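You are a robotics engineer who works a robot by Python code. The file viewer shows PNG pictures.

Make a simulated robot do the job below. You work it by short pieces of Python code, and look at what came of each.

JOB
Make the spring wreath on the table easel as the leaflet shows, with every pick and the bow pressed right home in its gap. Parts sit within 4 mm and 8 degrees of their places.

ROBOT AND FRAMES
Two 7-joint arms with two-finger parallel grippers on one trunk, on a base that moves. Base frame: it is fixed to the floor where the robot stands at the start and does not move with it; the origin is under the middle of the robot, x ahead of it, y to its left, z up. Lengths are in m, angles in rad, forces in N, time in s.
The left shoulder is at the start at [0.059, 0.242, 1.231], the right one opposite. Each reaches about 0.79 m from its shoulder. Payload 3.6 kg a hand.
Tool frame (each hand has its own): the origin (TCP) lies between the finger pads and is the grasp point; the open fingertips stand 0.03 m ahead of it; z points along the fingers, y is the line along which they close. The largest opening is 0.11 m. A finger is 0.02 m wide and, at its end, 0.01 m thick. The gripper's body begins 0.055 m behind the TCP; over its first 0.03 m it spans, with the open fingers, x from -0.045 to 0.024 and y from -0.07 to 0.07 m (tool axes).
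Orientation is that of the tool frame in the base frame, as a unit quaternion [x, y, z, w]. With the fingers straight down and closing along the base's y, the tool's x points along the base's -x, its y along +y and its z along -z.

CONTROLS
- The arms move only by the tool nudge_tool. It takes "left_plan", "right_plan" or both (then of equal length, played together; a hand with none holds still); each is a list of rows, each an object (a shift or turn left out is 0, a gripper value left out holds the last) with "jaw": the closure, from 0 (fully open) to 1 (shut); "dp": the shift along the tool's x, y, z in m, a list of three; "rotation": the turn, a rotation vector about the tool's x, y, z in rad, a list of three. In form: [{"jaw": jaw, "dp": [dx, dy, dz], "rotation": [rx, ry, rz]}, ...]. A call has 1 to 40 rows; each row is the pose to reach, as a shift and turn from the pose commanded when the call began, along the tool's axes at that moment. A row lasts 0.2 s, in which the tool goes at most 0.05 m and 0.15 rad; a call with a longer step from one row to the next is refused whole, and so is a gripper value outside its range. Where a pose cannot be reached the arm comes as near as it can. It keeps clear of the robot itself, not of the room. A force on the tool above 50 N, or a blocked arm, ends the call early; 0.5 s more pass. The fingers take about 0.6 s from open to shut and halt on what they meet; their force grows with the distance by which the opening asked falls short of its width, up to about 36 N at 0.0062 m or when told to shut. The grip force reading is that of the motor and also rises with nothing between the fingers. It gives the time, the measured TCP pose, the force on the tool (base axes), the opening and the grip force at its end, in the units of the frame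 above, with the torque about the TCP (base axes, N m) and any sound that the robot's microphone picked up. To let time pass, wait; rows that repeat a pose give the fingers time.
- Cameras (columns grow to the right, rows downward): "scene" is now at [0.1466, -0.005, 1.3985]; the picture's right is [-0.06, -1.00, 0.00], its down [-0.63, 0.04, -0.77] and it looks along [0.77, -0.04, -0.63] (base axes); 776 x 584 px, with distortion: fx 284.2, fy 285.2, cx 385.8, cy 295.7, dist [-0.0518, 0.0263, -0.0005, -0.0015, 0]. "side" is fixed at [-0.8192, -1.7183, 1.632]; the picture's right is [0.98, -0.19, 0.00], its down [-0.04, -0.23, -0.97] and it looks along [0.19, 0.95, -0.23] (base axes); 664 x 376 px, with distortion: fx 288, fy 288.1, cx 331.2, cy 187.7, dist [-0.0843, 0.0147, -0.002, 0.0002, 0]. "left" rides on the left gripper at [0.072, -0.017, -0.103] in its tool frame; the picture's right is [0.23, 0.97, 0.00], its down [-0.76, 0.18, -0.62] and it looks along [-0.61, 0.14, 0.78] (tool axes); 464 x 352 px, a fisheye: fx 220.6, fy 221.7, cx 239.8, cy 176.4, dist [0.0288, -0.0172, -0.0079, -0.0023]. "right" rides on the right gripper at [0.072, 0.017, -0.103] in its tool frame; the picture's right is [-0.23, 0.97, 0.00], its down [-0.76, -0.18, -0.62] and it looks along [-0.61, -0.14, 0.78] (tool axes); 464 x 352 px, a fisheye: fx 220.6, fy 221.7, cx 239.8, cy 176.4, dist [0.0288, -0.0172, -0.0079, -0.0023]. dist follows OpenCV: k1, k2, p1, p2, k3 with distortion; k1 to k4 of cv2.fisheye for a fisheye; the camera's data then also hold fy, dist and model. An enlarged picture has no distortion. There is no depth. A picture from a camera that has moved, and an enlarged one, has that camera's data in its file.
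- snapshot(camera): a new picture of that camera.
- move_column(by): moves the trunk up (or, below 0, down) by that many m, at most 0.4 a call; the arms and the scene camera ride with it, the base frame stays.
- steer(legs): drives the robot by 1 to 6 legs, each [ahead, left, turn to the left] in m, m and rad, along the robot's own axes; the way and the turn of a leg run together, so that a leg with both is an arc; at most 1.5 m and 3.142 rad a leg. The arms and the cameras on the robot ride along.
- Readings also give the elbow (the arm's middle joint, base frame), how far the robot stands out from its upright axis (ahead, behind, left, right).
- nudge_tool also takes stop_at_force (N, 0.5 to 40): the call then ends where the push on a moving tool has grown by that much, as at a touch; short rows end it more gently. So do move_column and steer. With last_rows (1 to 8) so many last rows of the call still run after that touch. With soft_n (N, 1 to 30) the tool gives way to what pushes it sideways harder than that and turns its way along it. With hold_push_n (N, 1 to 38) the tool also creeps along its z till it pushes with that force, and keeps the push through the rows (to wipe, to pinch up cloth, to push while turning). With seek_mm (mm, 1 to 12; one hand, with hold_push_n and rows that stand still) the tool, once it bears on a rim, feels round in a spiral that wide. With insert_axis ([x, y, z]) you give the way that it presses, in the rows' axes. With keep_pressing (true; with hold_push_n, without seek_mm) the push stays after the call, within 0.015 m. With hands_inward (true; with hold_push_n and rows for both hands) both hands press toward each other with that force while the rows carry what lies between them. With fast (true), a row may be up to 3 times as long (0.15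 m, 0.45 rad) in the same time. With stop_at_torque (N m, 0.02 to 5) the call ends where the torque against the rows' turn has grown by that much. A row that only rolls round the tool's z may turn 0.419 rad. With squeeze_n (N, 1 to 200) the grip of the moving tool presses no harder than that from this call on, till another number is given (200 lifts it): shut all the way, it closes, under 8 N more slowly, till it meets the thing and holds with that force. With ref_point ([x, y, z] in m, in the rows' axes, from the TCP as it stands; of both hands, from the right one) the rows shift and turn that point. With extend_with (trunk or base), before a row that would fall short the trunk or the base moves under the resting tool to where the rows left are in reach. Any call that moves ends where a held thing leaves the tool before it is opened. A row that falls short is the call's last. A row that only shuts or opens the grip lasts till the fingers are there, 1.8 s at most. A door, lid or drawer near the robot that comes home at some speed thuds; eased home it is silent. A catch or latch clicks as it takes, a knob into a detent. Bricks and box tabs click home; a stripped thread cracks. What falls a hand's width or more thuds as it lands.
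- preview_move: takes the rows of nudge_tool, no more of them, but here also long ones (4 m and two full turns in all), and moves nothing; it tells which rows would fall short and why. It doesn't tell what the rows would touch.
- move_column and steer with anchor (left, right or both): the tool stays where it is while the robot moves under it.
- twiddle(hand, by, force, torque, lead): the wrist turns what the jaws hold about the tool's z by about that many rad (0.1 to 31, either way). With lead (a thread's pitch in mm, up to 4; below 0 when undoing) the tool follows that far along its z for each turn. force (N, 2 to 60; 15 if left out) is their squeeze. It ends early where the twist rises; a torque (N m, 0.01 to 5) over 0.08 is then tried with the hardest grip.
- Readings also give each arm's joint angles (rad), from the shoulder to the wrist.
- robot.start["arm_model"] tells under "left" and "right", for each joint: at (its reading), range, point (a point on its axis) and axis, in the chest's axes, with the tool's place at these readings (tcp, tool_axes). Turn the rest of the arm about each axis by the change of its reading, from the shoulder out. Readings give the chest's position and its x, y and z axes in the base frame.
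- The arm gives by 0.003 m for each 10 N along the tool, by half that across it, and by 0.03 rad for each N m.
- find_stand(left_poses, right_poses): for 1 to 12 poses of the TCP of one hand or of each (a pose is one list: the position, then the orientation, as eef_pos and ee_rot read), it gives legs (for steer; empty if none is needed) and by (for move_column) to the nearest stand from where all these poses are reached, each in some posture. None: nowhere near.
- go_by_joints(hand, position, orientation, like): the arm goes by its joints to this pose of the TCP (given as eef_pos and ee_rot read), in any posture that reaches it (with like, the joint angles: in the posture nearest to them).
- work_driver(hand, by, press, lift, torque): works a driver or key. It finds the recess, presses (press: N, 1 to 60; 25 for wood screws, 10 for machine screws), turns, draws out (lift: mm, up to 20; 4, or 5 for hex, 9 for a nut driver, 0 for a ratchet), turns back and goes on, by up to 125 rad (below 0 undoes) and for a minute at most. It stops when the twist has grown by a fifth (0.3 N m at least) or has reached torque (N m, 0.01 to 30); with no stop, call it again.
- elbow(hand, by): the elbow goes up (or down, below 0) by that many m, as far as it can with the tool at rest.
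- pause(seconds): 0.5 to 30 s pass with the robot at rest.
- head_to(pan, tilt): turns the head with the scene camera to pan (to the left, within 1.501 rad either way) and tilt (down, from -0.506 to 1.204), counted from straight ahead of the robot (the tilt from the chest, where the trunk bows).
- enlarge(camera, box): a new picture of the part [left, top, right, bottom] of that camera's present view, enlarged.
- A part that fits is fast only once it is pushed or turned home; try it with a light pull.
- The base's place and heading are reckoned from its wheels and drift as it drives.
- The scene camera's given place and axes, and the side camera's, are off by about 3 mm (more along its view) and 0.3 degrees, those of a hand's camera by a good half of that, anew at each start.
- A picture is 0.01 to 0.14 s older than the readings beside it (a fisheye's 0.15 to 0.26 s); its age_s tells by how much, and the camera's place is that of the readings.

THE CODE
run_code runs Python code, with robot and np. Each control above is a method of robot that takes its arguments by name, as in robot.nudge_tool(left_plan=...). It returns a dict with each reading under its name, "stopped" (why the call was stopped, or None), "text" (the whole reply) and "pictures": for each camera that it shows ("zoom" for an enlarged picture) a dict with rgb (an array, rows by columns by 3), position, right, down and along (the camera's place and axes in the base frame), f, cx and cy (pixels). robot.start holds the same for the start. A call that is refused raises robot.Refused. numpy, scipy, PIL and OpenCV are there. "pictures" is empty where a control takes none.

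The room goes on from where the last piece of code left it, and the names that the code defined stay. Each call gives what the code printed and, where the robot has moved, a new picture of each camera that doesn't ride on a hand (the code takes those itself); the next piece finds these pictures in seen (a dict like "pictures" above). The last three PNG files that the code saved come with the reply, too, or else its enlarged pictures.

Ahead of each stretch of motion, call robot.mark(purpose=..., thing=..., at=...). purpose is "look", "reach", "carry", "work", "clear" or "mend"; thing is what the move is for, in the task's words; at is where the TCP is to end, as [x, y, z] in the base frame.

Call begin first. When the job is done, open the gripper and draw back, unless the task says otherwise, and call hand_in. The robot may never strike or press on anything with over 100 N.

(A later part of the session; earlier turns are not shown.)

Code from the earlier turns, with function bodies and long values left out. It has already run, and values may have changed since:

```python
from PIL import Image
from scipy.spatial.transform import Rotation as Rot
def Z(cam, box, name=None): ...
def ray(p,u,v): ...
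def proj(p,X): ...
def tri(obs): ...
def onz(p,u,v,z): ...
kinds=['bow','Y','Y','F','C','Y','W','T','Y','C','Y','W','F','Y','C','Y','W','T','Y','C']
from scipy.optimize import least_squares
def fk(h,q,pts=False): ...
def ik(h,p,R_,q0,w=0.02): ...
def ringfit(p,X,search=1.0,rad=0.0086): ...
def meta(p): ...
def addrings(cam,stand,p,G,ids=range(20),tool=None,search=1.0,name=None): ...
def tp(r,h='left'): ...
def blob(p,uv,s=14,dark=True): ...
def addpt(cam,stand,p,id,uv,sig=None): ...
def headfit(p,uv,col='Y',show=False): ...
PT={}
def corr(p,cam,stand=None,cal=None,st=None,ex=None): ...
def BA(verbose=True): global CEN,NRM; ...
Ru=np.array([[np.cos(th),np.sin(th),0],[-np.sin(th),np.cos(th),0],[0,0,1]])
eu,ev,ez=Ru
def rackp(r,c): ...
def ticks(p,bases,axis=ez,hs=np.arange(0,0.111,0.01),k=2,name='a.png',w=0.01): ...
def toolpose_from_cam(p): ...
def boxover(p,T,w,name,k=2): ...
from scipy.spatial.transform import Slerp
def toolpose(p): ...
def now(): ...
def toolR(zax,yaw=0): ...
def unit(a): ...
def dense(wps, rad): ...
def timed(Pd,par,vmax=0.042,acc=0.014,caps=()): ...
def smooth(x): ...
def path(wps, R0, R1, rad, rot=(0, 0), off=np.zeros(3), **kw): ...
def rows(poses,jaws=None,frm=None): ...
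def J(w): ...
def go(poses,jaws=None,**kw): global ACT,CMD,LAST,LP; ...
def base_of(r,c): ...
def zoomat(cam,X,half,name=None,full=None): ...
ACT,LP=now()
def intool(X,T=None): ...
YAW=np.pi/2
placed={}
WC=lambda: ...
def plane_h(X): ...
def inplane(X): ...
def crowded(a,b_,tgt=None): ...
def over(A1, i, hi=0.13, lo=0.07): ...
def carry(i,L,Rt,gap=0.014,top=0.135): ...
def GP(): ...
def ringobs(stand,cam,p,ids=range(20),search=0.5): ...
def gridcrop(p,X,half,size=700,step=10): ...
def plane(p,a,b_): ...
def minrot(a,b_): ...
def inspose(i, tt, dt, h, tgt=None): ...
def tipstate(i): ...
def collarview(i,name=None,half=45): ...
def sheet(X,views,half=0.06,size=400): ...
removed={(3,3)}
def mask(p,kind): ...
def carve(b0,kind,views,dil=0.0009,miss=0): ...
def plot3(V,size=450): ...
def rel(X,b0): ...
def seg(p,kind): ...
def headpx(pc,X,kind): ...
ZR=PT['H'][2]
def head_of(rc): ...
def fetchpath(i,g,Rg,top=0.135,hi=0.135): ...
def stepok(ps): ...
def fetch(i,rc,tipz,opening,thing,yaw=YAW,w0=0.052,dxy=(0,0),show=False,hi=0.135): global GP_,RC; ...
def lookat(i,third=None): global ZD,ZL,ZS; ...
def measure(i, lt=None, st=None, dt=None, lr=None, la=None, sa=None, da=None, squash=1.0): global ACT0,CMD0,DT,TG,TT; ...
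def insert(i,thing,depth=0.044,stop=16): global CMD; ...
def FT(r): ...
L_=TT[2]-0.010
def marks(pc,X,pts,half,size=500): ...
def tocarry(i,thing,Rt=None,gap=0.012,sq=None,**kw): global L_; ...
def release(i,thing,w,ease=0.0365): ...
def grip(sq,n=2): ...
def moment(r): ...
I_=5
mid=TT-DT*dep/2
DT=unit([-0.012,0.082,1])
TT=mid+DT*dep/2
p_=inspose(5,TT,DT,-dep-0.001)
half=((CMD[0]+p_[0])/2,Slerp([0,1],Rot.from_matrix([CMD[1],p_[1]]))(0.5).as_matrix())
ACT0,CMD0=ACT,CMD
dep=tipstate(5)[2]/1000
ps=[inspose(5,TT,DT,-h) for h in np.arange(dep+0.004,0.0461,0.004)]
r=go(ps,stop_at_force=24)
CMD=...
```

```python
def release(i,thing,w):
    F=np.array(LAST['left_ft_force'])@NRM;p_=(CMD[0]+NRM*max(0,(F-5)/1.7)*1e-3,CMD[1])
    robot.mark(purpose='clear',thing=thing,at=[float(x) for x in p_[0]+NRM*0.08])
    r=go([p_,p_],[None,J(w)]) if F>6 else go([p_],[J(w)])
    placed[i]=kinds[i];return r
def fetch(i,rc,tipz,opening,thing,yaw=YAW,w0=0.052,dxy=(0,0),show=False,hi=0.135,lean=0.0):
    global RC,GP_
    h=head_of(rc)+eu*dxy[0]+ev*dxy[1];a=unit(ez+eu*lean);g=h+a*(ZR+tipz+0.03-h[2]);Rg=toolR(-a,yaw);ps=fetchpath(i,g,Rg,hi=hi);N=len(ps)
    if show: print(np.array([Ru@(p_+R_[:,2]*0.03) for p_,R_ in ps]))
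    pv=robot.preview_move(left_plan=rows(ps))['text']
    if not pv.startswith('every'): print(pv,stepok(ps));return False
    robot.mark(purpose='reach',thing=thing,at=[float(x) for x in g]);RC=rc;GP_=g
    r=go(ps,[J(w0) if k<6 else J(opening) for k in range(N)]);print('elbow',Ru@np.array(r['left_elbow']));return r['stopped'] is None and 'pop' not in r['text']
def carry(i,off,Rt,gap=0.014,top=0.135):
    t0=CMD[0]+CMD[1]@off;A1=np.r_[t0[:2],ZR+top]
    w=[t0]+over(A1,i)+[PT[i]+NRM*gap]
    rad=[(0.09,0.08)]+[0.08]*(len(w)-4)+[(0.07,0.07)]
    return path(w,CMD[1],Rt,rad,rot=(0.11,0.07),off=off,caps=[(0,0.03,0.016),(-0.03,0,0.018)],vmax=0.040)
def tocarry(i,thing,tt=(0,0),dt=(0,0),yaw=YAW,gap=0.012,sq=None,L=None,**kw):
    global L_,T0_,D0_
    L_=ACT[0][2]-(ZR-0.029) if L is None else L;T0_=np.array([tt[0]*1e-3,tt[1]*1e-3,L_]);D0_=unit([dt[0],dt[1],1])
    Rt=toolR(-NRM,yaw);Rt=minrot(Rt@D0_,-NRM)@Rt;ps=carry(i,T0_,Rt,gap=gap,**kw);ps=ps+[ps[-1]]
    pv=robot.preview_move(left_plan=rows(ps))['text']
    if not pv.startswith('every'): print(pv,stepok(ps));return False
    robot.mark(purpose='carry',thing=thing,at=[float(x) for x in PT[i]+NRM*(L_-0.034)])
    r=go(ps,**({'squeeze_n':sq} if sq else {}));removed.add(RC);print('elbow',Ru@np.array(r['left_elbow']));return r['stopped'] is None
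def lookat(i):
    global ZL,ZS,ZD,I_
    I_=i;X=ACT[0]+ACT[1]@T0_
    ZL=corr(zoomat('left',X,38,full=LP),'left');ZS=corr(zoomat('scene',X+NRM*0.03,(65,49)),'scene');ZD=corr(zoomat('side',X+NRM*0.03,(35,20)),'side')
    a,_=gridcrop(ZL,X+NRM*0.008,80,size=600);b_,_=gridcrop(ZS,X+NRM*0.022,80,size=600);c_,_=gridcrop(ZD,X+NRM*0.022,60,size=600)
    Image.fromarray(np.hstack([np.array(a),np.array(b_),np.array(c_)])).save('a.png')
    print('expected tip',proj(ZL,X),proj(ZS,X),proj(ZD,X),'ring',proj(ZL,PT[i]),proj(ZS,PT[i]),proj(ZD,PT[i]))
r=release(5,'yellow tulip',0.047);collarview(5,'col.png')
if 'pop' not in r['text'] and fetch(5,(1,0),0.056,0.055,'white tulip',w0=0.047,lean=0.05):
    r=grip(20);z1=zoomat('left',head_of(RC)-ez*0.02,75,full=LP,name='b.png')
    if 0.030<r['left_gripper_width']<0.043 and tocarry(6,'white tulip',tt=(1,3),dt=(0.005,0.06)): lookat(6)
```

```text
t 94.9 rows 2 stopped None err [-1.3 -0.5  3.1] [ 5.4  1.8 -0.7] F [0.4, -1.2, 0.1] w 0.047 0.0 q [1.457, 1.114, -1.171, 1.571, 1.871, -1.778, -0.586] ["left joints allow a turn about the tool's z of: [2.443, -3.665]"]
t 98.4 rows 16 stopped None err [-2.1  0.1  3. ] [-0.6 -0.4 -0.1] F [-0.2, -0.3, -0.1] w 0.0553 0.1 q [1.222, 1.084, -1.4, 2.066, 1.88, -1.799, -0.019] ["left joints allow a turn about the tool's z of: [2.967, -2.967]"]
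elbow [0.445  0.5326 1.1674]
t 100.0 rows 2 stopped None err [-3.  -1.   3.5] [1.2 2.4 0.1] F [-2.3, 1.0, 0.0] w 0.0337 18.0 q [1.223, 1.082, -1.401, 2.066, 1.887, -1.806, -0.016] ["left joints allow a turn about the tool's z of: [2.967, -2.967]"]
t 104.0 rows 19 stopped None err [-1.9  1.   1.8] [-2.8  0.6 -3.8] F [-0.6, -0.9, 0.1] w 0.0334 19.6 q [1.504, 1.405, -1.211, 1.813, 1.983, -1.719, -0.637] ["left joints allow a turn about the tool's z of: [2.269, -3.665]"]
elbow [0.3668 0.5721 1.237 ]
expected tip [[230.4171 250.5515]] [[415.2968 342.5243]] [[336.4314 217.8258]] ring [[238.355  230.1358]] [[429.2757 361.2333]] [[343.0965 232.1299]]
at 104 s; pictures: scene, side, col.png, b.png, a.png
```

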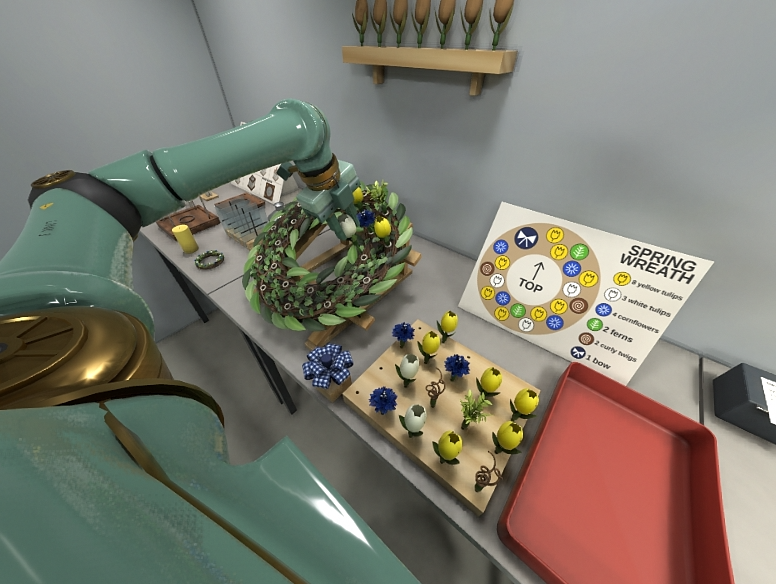

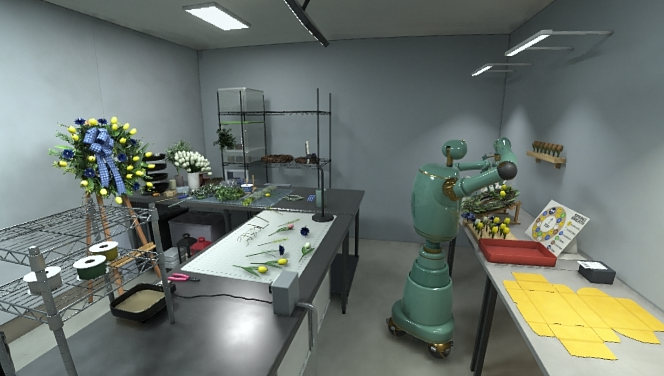

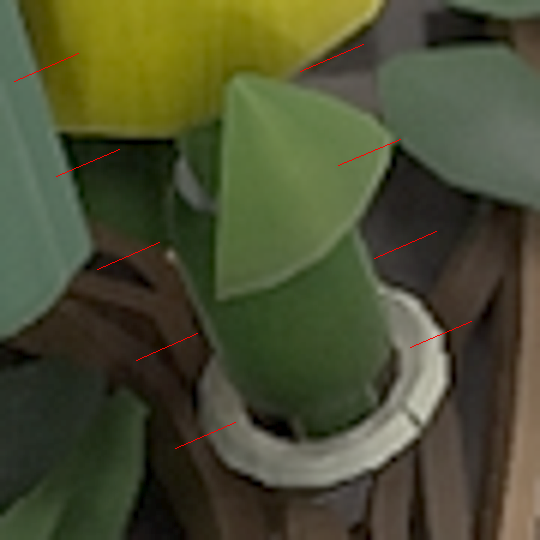

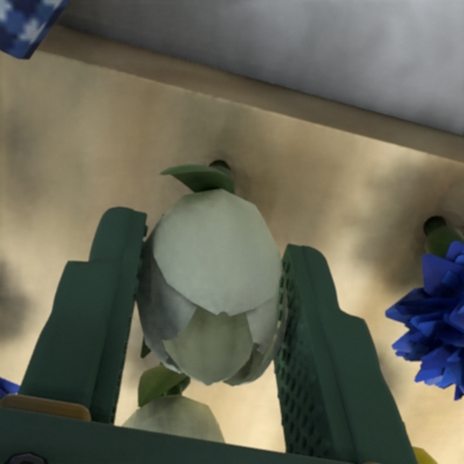

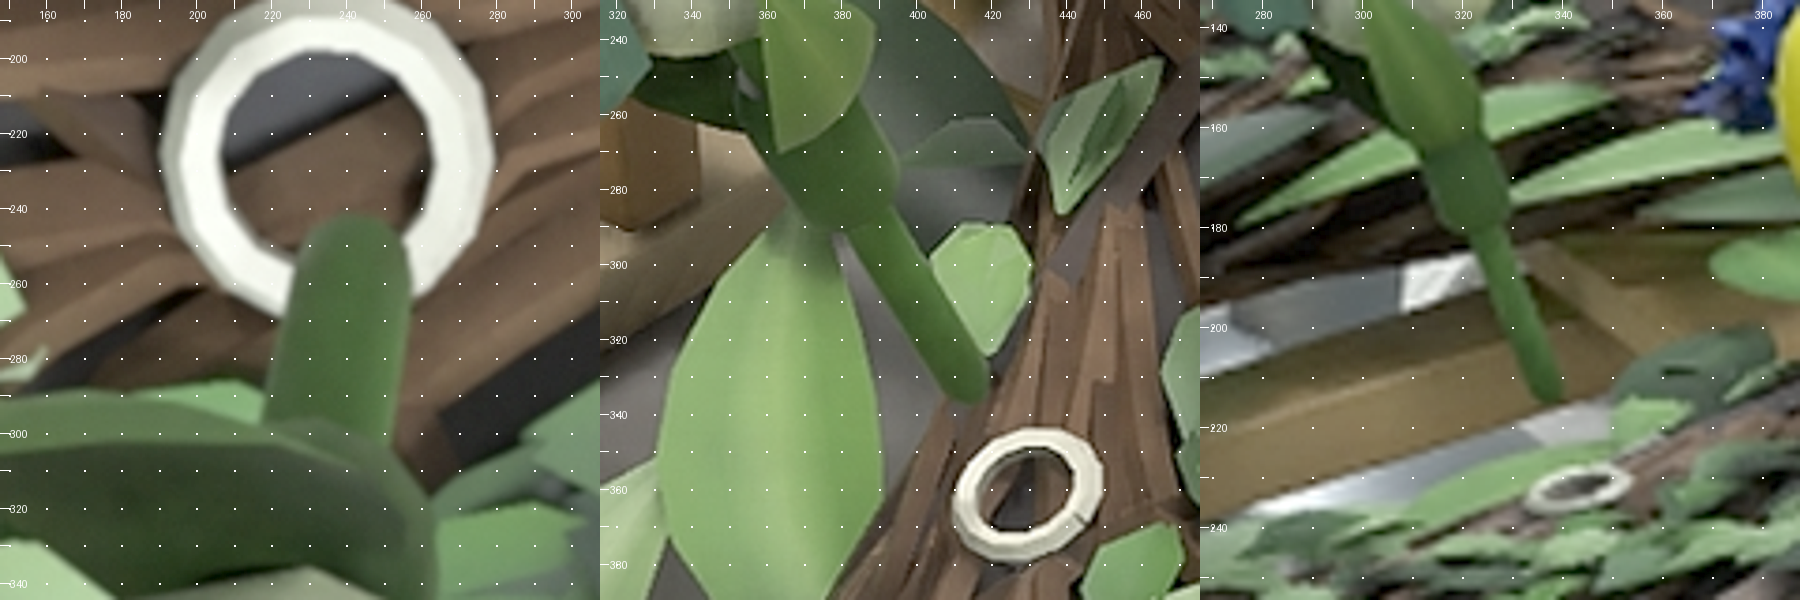

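```python
def measure(i,lt=None,st=None,dt=None,lr=None,la=None,sa=None,da=None,gx=1.0,gz=14,gs=1.3):
    global TT,DT,ACT0,CMD0
    cl=ZL
    if lr is not None:
        sh=np.array(lr)-proj(ZL,PT[i])[0];cl=dict(ZL);cl['cx']=ZL['cx']+sh[0];cl['cy']=ZL['cy']+sh[1];print('ring shift px',sh)
    cams=[(cl,lt,la),(ZS,st,sa),(ZD,dt,da)]
    def res(x):
        X=ACT[0]+ACT[1]@(x[:3]*1e-3);d=ACT[1]@unit([x[3],x[4],1]);e=[(x[2]-L_*1000)/2.5,(x[0]-x[3]*(x[2]-gz)-gx)/gs,(x[4]-D0_[1])/0.06]
        for c_,t,a in cams:
            if t is not None: e+=list((proj(c_,X)[0]-t)/(2.0 if c_ is cl else 1.0))
            if a is not None:
                q_=proj(c_,np.array([X,X-d*0.05]));nn=unit([q_[1,1]-q_[0,1],q_[0,0]-q_[1,0]])
                e.append((np.array(a)-(np.array(t) if t is not None else q_[0]))@nn/(1.5 if c_ is cl else 1.0))
        return e
    s=least_squares(res,[0,0,L_*1000,0,0]);x=s.x;print('tip',np.round(x[:3],1),'lean',np.round(x[3:],3),'L',round(L_*1000,1),'res',np.round(s.fun,1))
    TT=x[:3]*1e-3;DT=unit([x[3],x[4],1]);ACT0,CMD0=ACT,CMD;print('tip to ring',tipstate(i))
def resync(k=0.6):
    global CMD
    CMD=(CMD[0]+k*(ACT[0]-CMD[0]),CMD[1])
resync(0.8)
measure(6,lt=(242,251),st=(413.5,334),dt=(337.5,213.5),lr=(235,225.5),la=(235,295),sa=(377,270),da=(319.5,167))
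r=insert(6,'white tulip',depth=0.043,stop=22);print(moment(r))
collarview(6,'col.png')
```

```text
ring shift px [-3.355  -4.6358]
tip [  1.9   5.1 115.4] lean [0.014 0.071] L 118.5 res [-1.3 -0.4  0.2 -1.1 -0.9 -0.4  1.1 -0.9 -0.7  0.2  0.1  0.7]
tip to ring [  1.5   1.3 -17.4]
t 107.0 rows 12 stopped None err [-5.2 -1.5 10.3] [ 4.1 -6.5  0.9] F [-7.1, 4.1, 16.6] w 0.0334 20.0 q [1.428, 1.344, -1.278, 1.733, 1.857, -1.553, -0.712] ["left joints allow a turn about the tool's z of: [2.269, -3.665]", 'heard: snap']
state [-0.8  0.4 32. ] push 18.5
(array([  0.8,  -1.9, -18.4]), array([ 0.01, -0.08,  0.  ]))
at 107 s; pictures: scene, side, col.png
```

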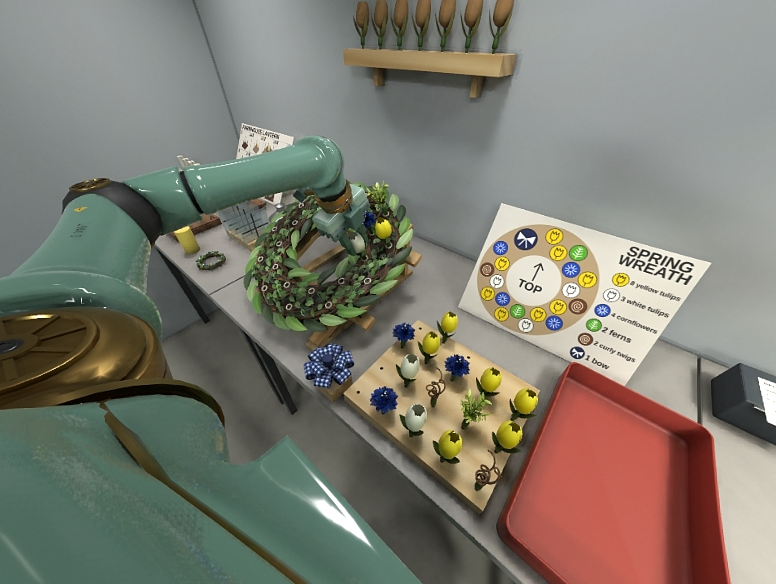

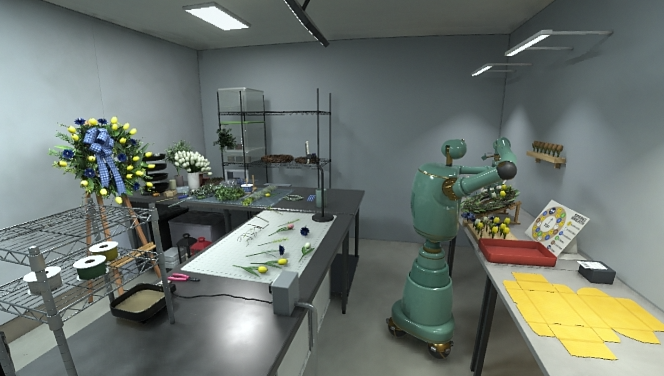

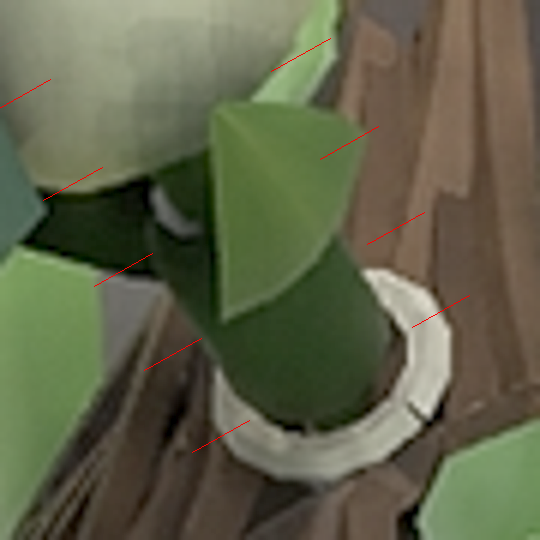

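```python
r=release(6,'white tulip',0.047);collarview(6,'col.png')
if 'pop' not in r['text'] and fetch(6,(2,0),0.041,0.062,'cornflower',w0=0.047):
    r=grip(9,3);z1=zoomat('left',head_of(RC),75,full=LP,name='b.png')
    if 0.028<r['left_gripper_width']<0.050 and tocarry(14,'cornflower',tt=(1.5,-1.5)): lookat(14)
```

```text
t 107.7 rows 2 stopped None err [-0.1 -0.7  2.1] [-1.3  2.6  0.5] F [-0.3, 0.3, 0.2] w 0.0473 0.1 q [1.429, 1.346, -1.274, 1.731, 1.869, -1.564, -0.712] ["left joints allow a turn about the tool's z of: [2.269, -3.665]"]
t 111.1 rows 15 stopped None err [-0.  -0.8  2.7] [ 3.4 -1.   1.9] F [-0.5, 0.5, -0.4] w 0.0621 0.0 q [1.279, 0.935, -1.445, 1.78, 1.826, -1.721, -0.182] ["left joints allow a turn about the tool's z of: [2.793, -3.142]"]
elbow [0.4826 0.5023 1.1626]
t 112.8 rows 3 stopped None err [-0.2  0.8  2.6] [4.8 3.7 1.5] F [-0.3, -0.4, 1.2] w 0.0456 4.7 q [1.281, 0.935, -1.445, 1.778, 1.831, -1.723, -0.183] ["left joints allow a turn about the tool's z of: [2.793, -3.142]"]
t 117.3 rows 21 stopped None err [0.2 0.6 2.1] [ 5.   4.5 -0.6] F [0.7, 0.5, -0.4] w 0.0342 5.6 q [1.663, 1.81, -1.637, 1.482, 2.082, -1.297, -1.567] ["left joints allow a turn about the tool's z of: [1.396, -4.712]"]
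elbow [0.246  0.5802 1.2336]
expected tip [[237.6072 253.338 ]] [[437.5905 331.7637]] [[340.5742 216.7899]] ring [[233.7726 231.8211]] [[456.3669 350.1728]] [[345.0674 230.1634]]
at 117 s; pictures: scene, side, col.png, b.png, a.png
```

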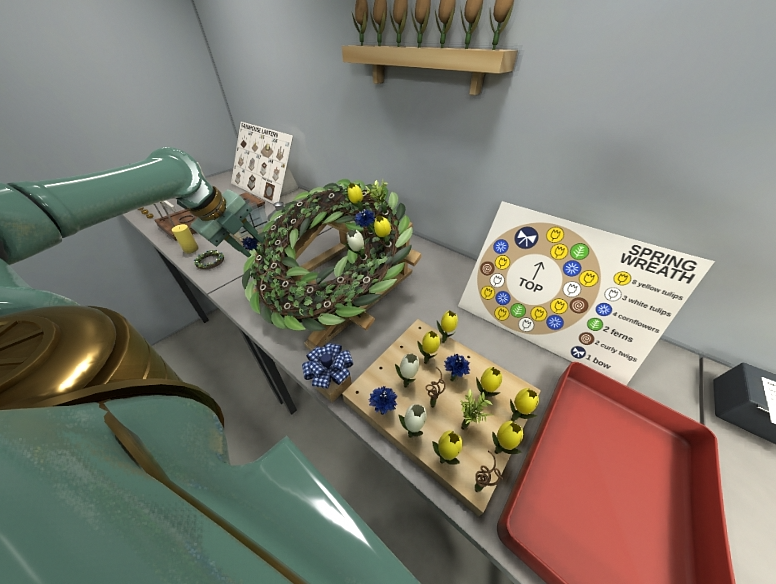

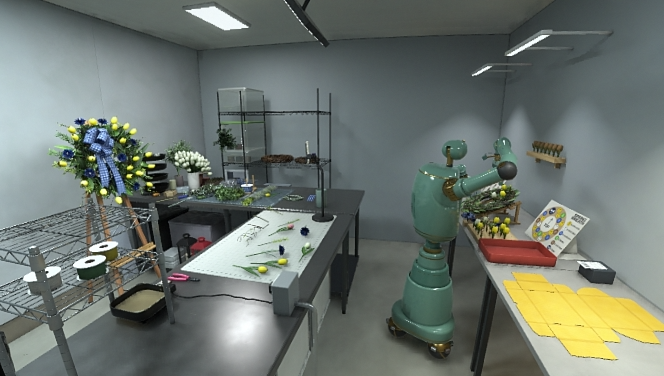

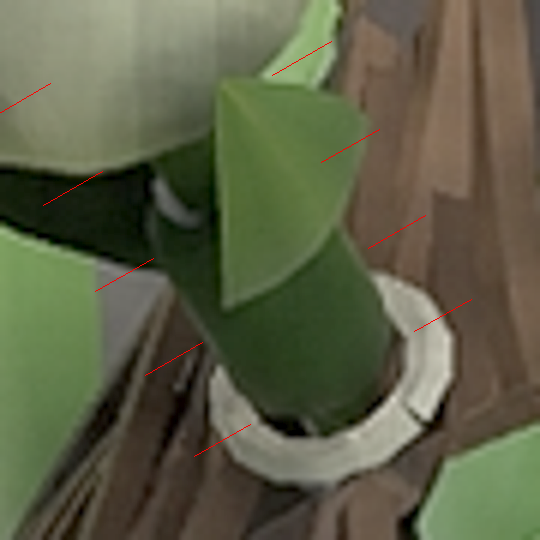

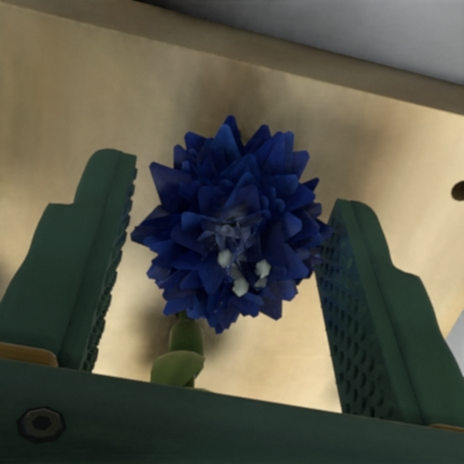

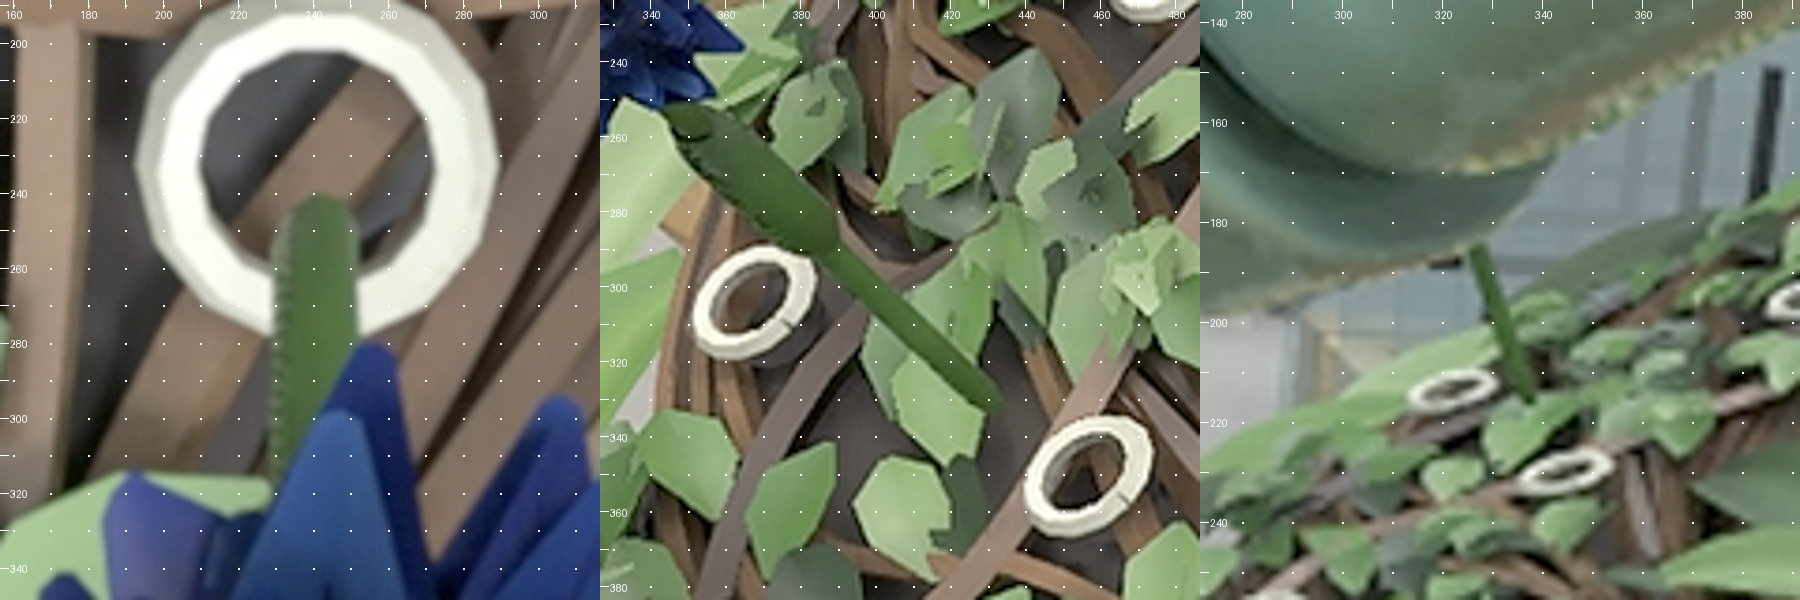

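```python
resync()
measure(14,lt=(241,250),st=(431,331),dt=(337.5,215),lr=(241,233),la=(240.5,285),sa=(351,258),da=(326.5,185),gx=0.5)
r=insert(14,'cornflower',depth=0.039,stop=10);print(moment(r))
collarview(14,'col.png');z1=zoomat('left',PT[14]+NRM*0.04,60,full=LP,name='b.png')
```

```text
ring shift px [7.2274 1.1789]
tip [  2.8  -2.8 100.7] lean [0.024 0.004] L 102.6 res [-0.8  0.1  0.1 -0.8 -0.2  0.5  0.4 -0.7  0.2  0.7  0.1  0. ]
tip to ring [  2.3  -0.7 -15.8]
t 120.2 rows 12 stopped stopped in row 12 (left hand): the force on the tool changed by as much as was asked; the commanded pose now lies on the row's line, as far along as the tool got err [-4.5 -0.3 10.6] [ 3.1  1.4 -0.6] F [1.1, -1.2, -2.6] w 0.0328 6.3 q [1.621, 1.731, -1.74, 1.389, 2.126, -1.14, -1.684] ["left joints allow a turn about the tool's z of: [1.222, -4.712]", "stopped in row 12 (left hand): the force on the tool changed by as much as was asked; the commanded pose now lies on the row's line, as far along as the tool got"]
state [-0.8  0.1 28.2] push -3.0
(array([-0.6,  0.3,  3. ]), array([0.05, 0.04, 0.04]))
at 120 s; pictures: scene, side, col.png, b.png
```

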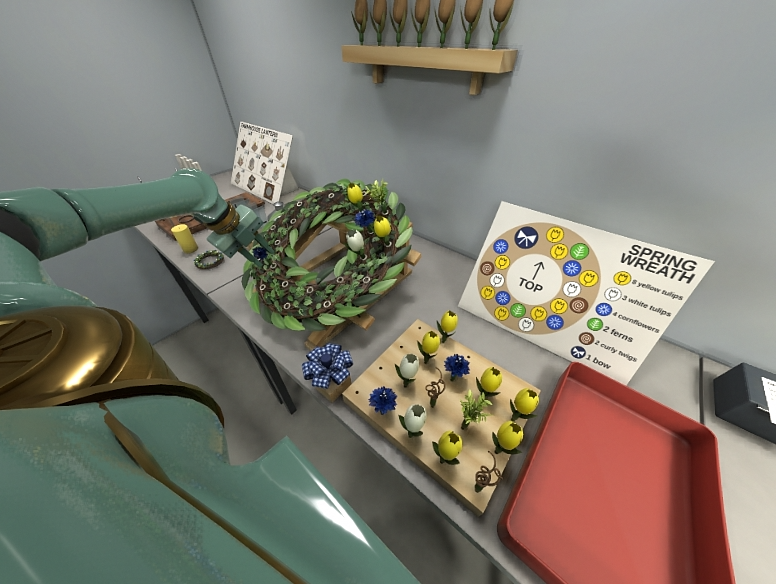

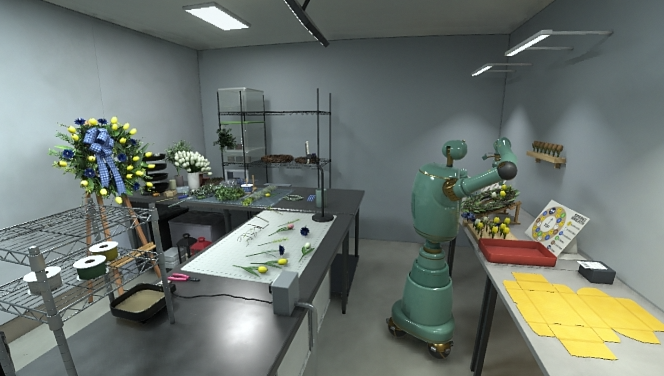

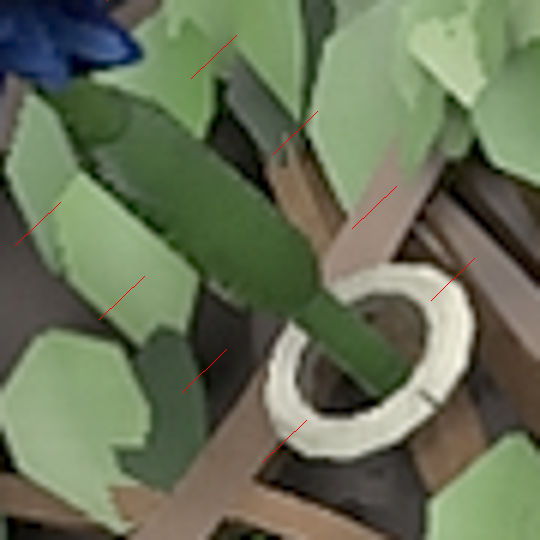

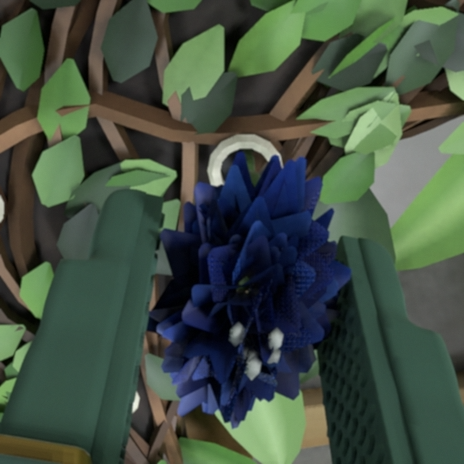

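```python
dep=tipstate(14)[2]/1000
ps=[inspose(14,TT,DT,-h) for h in np.linspace(dep+0.004,0.043,4)]
r=go(ps,stop_at_force=24);print(tipstate(14),moment(r))
if r['stopped']: CMD=inspose(14,TT,DT,-tipstate(14)[2]/1000)
collarview(14,'col.png');z1=zoomat('left',PT[14]+NRM*0.04,60,full=LP,name='b.png')
```

```text
t 121.3 rows 4 stopped None err [-3.5 -1.5  5.9] [ 4.6 -1.8 -0.9] F [-1.7, 1.4, 6.2] w 0.0325 6.5 q [1.609, 1.712, -1.759, 1.375, 2.128, -1.101, -1.7] ["left joints allow a turn about the tool's z of: [1.222, -4.712]"]
[-1.8 -0.6 36.9] (array([ 0.4,  0.6, -6.5]), array([0.01, 0.01, 0.  ]))
at 121 s; pictures: scene, side, col.png, b.png
```

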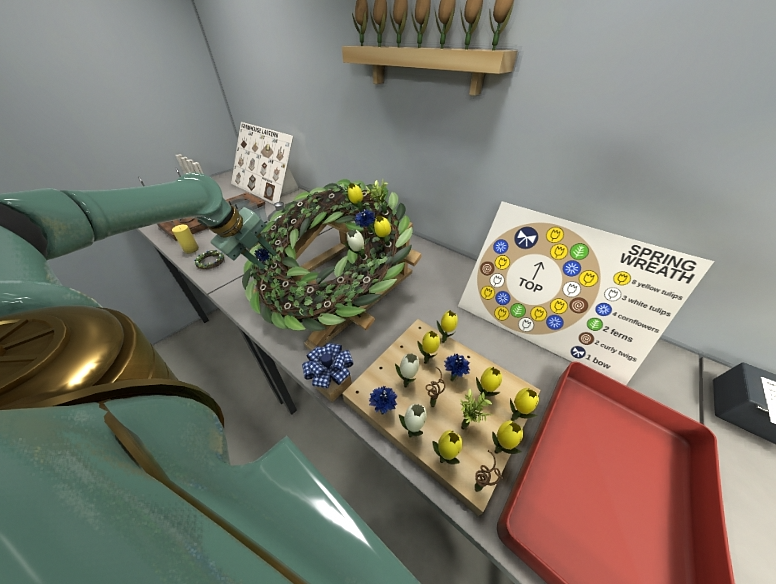

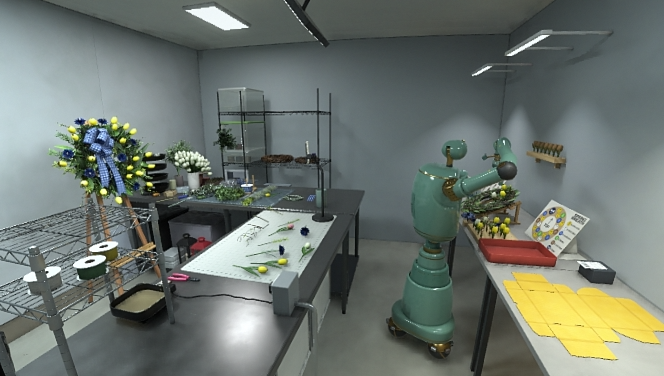

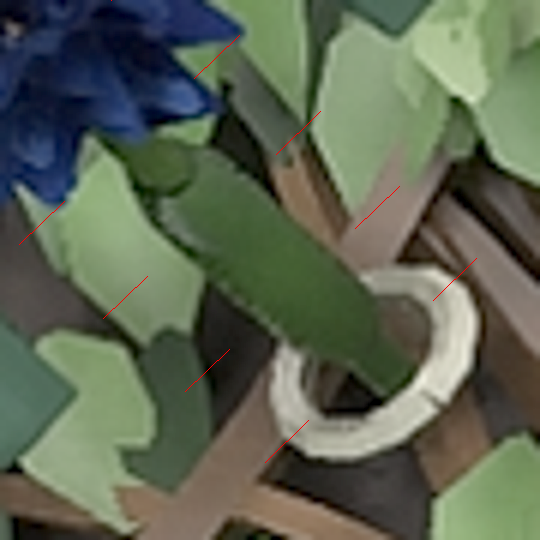

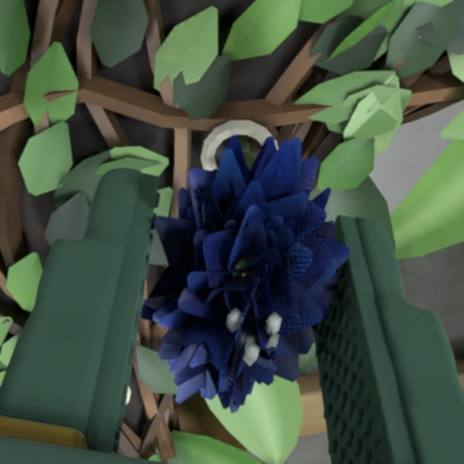

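```python
p_=inspose(14,TT,DT,-0.046,tgt=PT[14]+ev*0.001)
r=go([p_,p_]);print(tipstate(14),moment(r))
collarview(14,'col.png');z1=zoomat('left',PT[14]+NRM*0.04,60,full=LP,name='b.png')
```

```text
t 121.9 rows 2 stopped None err [-2.6  0.3  5.4] [ 4.9 -4.6  1.9] F [-2.0, 0.9, 7.0] w 0.0325 6.5 q [1.604, 1.702, -1.766, 1.361, 2.135, -1.089, -1.71] ["left joints allow a turn about the tool's z of: [1.222, -4.712]", 'heard: snap']
[ 1.2  0.4 40.8] (array([-0.2,  0.9, -7.3]), array([ 0.06,  0.06, -0.04]))
at 122 s; pictures: scene, side, col.png, b.png
```

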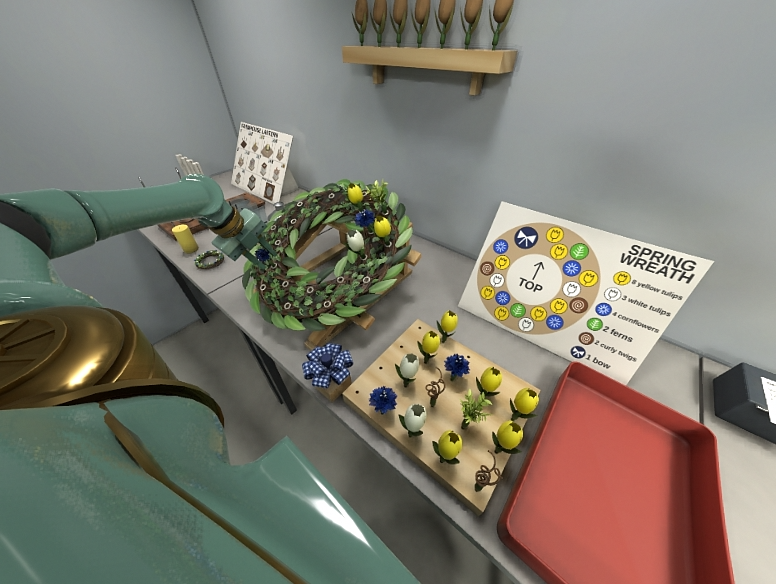

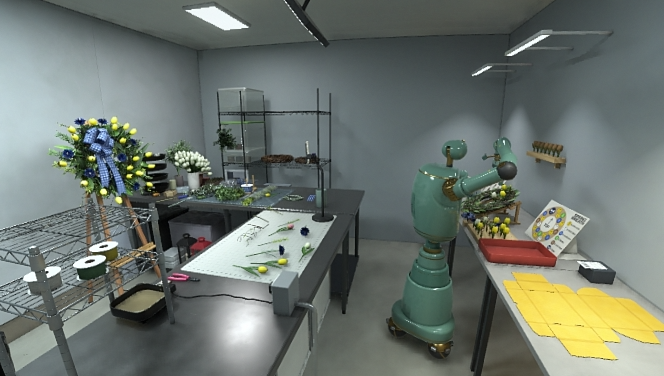

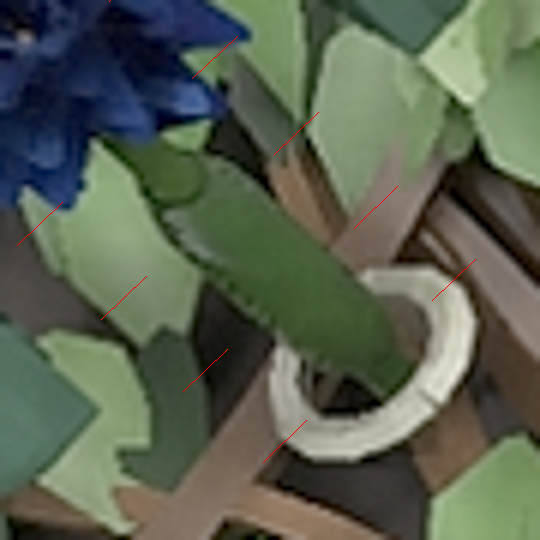

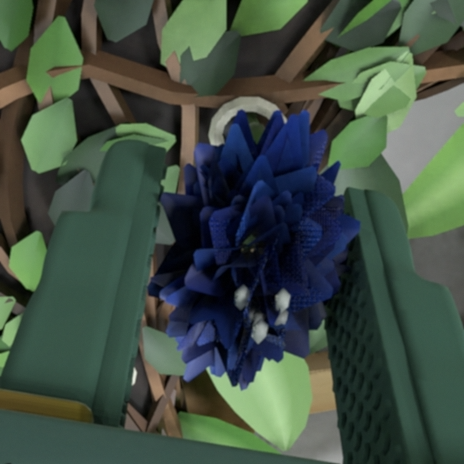

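```python
r=release(14,'cornflower',0.060);collarview(14,'col.png')
if 'pop' not in r['text'] and fetch(14,(2,4),0.054,0.053,'yellow tulip',w0=0.060,lean=0.06):
    r=grip(20);z1=zoomat('left',head_of(RC)-ez*0.02,75,full=LP,name='b.png')
    if 0.030<r['left_gripper_width']<0.040 and tocarry(13,'yellow tulip',tt=(1.3,4.5),dt=(0.008,0.07)): lookat(13)
```

```text
t 122.7 rows 2 stopped None err [-1.7 -1.2  2.3] [-1.3  5.   1.2] F [0.0, -0.3, -0.1] w 0.0599 0.0 q [1.602, 1.696, -1.768, 1.354, 2.142, -1.094, -1.712] ["left joints allow a turn about the tool's z of: [1.222, -4.712]"]
t 128.0 rows 25 stopped None err [-1.8  1.   1.6] [ 3.7 -3.6  0.7] F [0.5, 0.5, -0.3] w 0.0536 0.0 q [1.389, 0.192, -1.532, 1.436, 1.937, -1.861, 0.276] ["left joints allow a turn about the tool's z of: [3.491, -3.316]"]
elbow [0.5885 0.3001 1.1495]
t 129.7 rows 2 stopped None err [-1.9 -1.1  1.3] [ 3.4  4.5 -1.3] F [-0.6, 0.3, 3.4] w 0.0343 19.9 q [1.391, 0.188, -1.532, 1.428, 1.95, -1.866, 0.272] ["left joints allow a turn about the tool's z of: [3.491, -3.316]"]
t 135.7 rows 29 stopped None err [-3.  -0.1  2.7] [-0.5  3.5 -1.6] F [-0.3, -0.1, -0.6] w 0.0335 18.0 q [2.278, 2.053, -1.969, 1.684, 1.96, -1.705, -1.375] ["left joints allow a turn about the tool's z of: [1.745, -4.538]"]
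elbow [0.196  0.5643 1.1629]
expected tip [[233.2117 252.6974]] [[439.0621 331.0452]] [[342.4542 217.8977]] ring [[248.0154 227.1183]] [[464.4694 344.2436]] [[350.0948 231.796 ]]
at 136 s; pictures: scene, side, col.png, b.png, a.png
```

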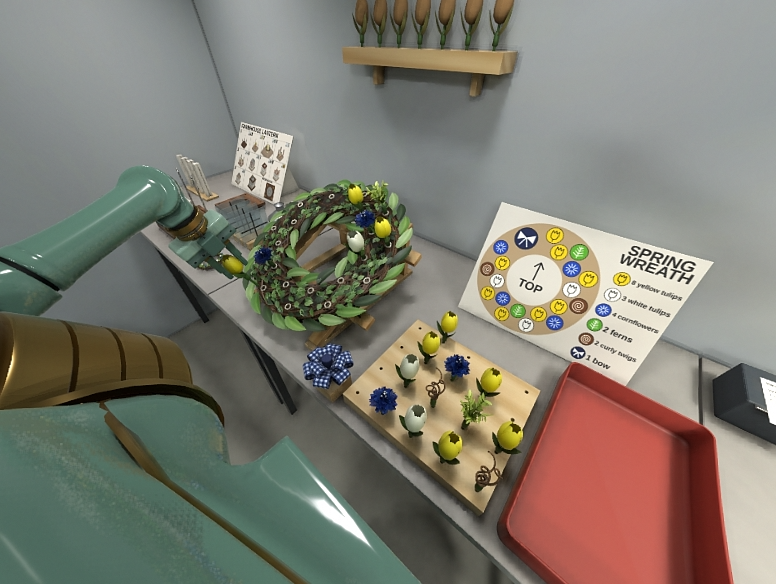

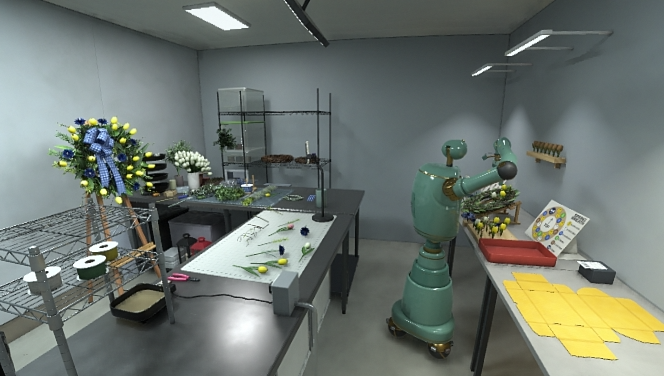

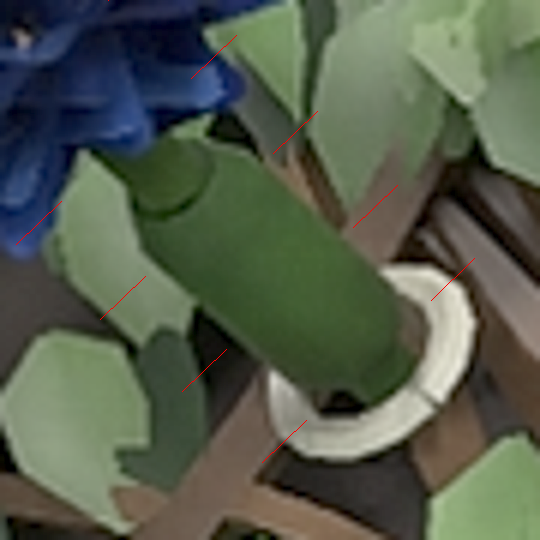

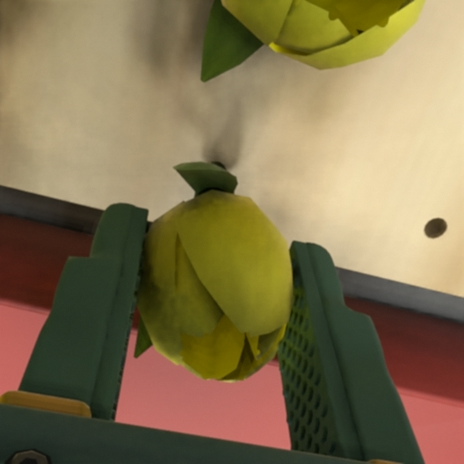

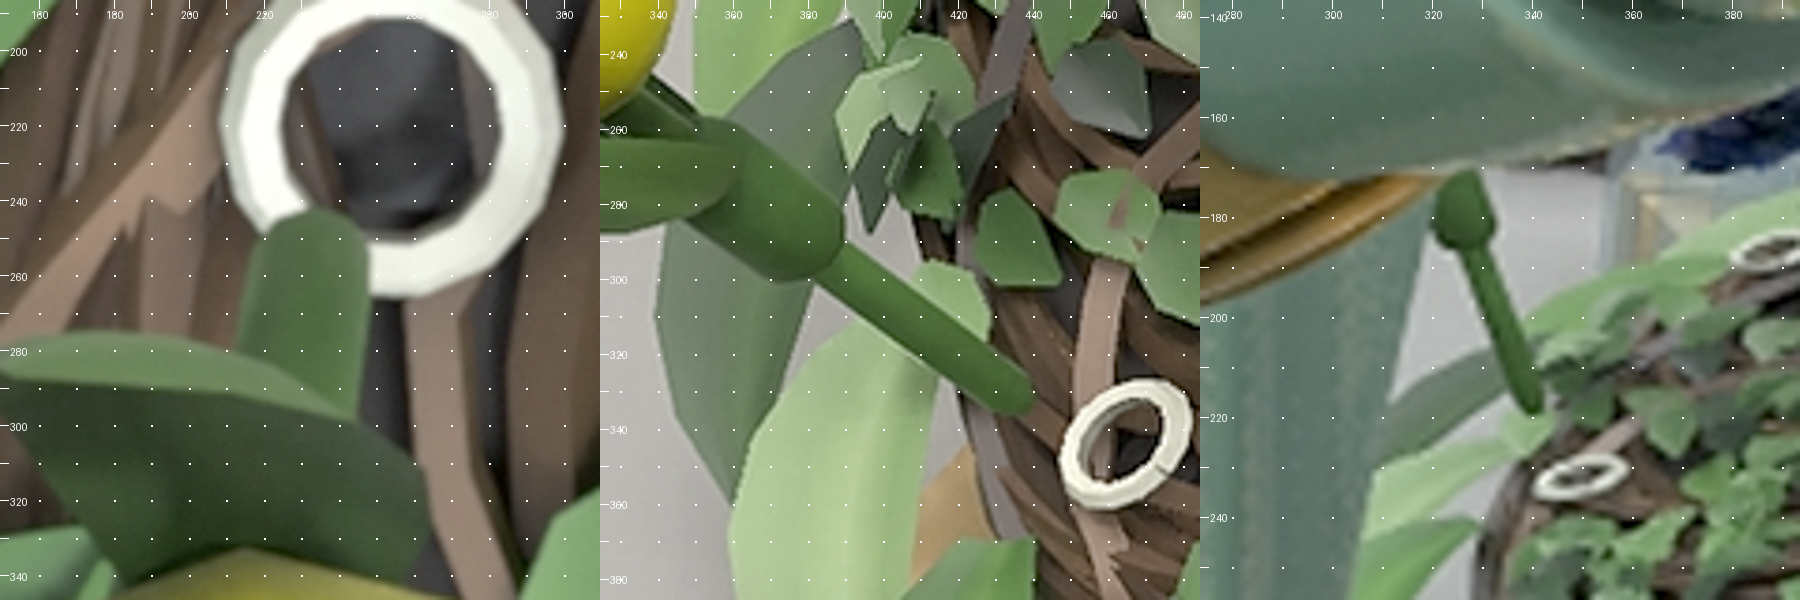

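```python
resync()
measure(13,lt=(233.5,251),st=(436,332.5),dt=(340,218),lr=(254,220.5),la=(230,282),sa=(364,277),da=(326,178))
r=insert(13,'yellow tulip',depth=0.043,stop=28);print(moment(r))
collarview(13,'col.png')
```

```text
ring shift px [ 5.9846 -6.6183]
tip [  0.6   3.3 113.2] lean [-0.004  0.06 ] L 114.3 res [-0.5  0.  -0.2 -0.7 -0.3  0.3  0.4 -0.2  0.3  1.  -0.7 -0.4]
tip to ring [ -0.9  -3.2 -16.9]
t 138.7 rows 12 stopped None err [-3.2 -0.8  7.2] [ 8.8  3.8 -1.8] F [-9.3, 4.2, 17.0] w 0.034 18.8 q [2.346, 2.016, -2.171, 1.63, 1.836, -1.499, -1.445] ["left joints allow a turn about the tool's z of: [1.571, -4.538]", 'heard: snap']
state [ 0.3  0.6 36.6] push 19.7
(array([  0.3,  -3.6, -19.5]), array([-0.09,  0.  , -0.01]))
at 139 s; pictures: scene, side, col.png
```

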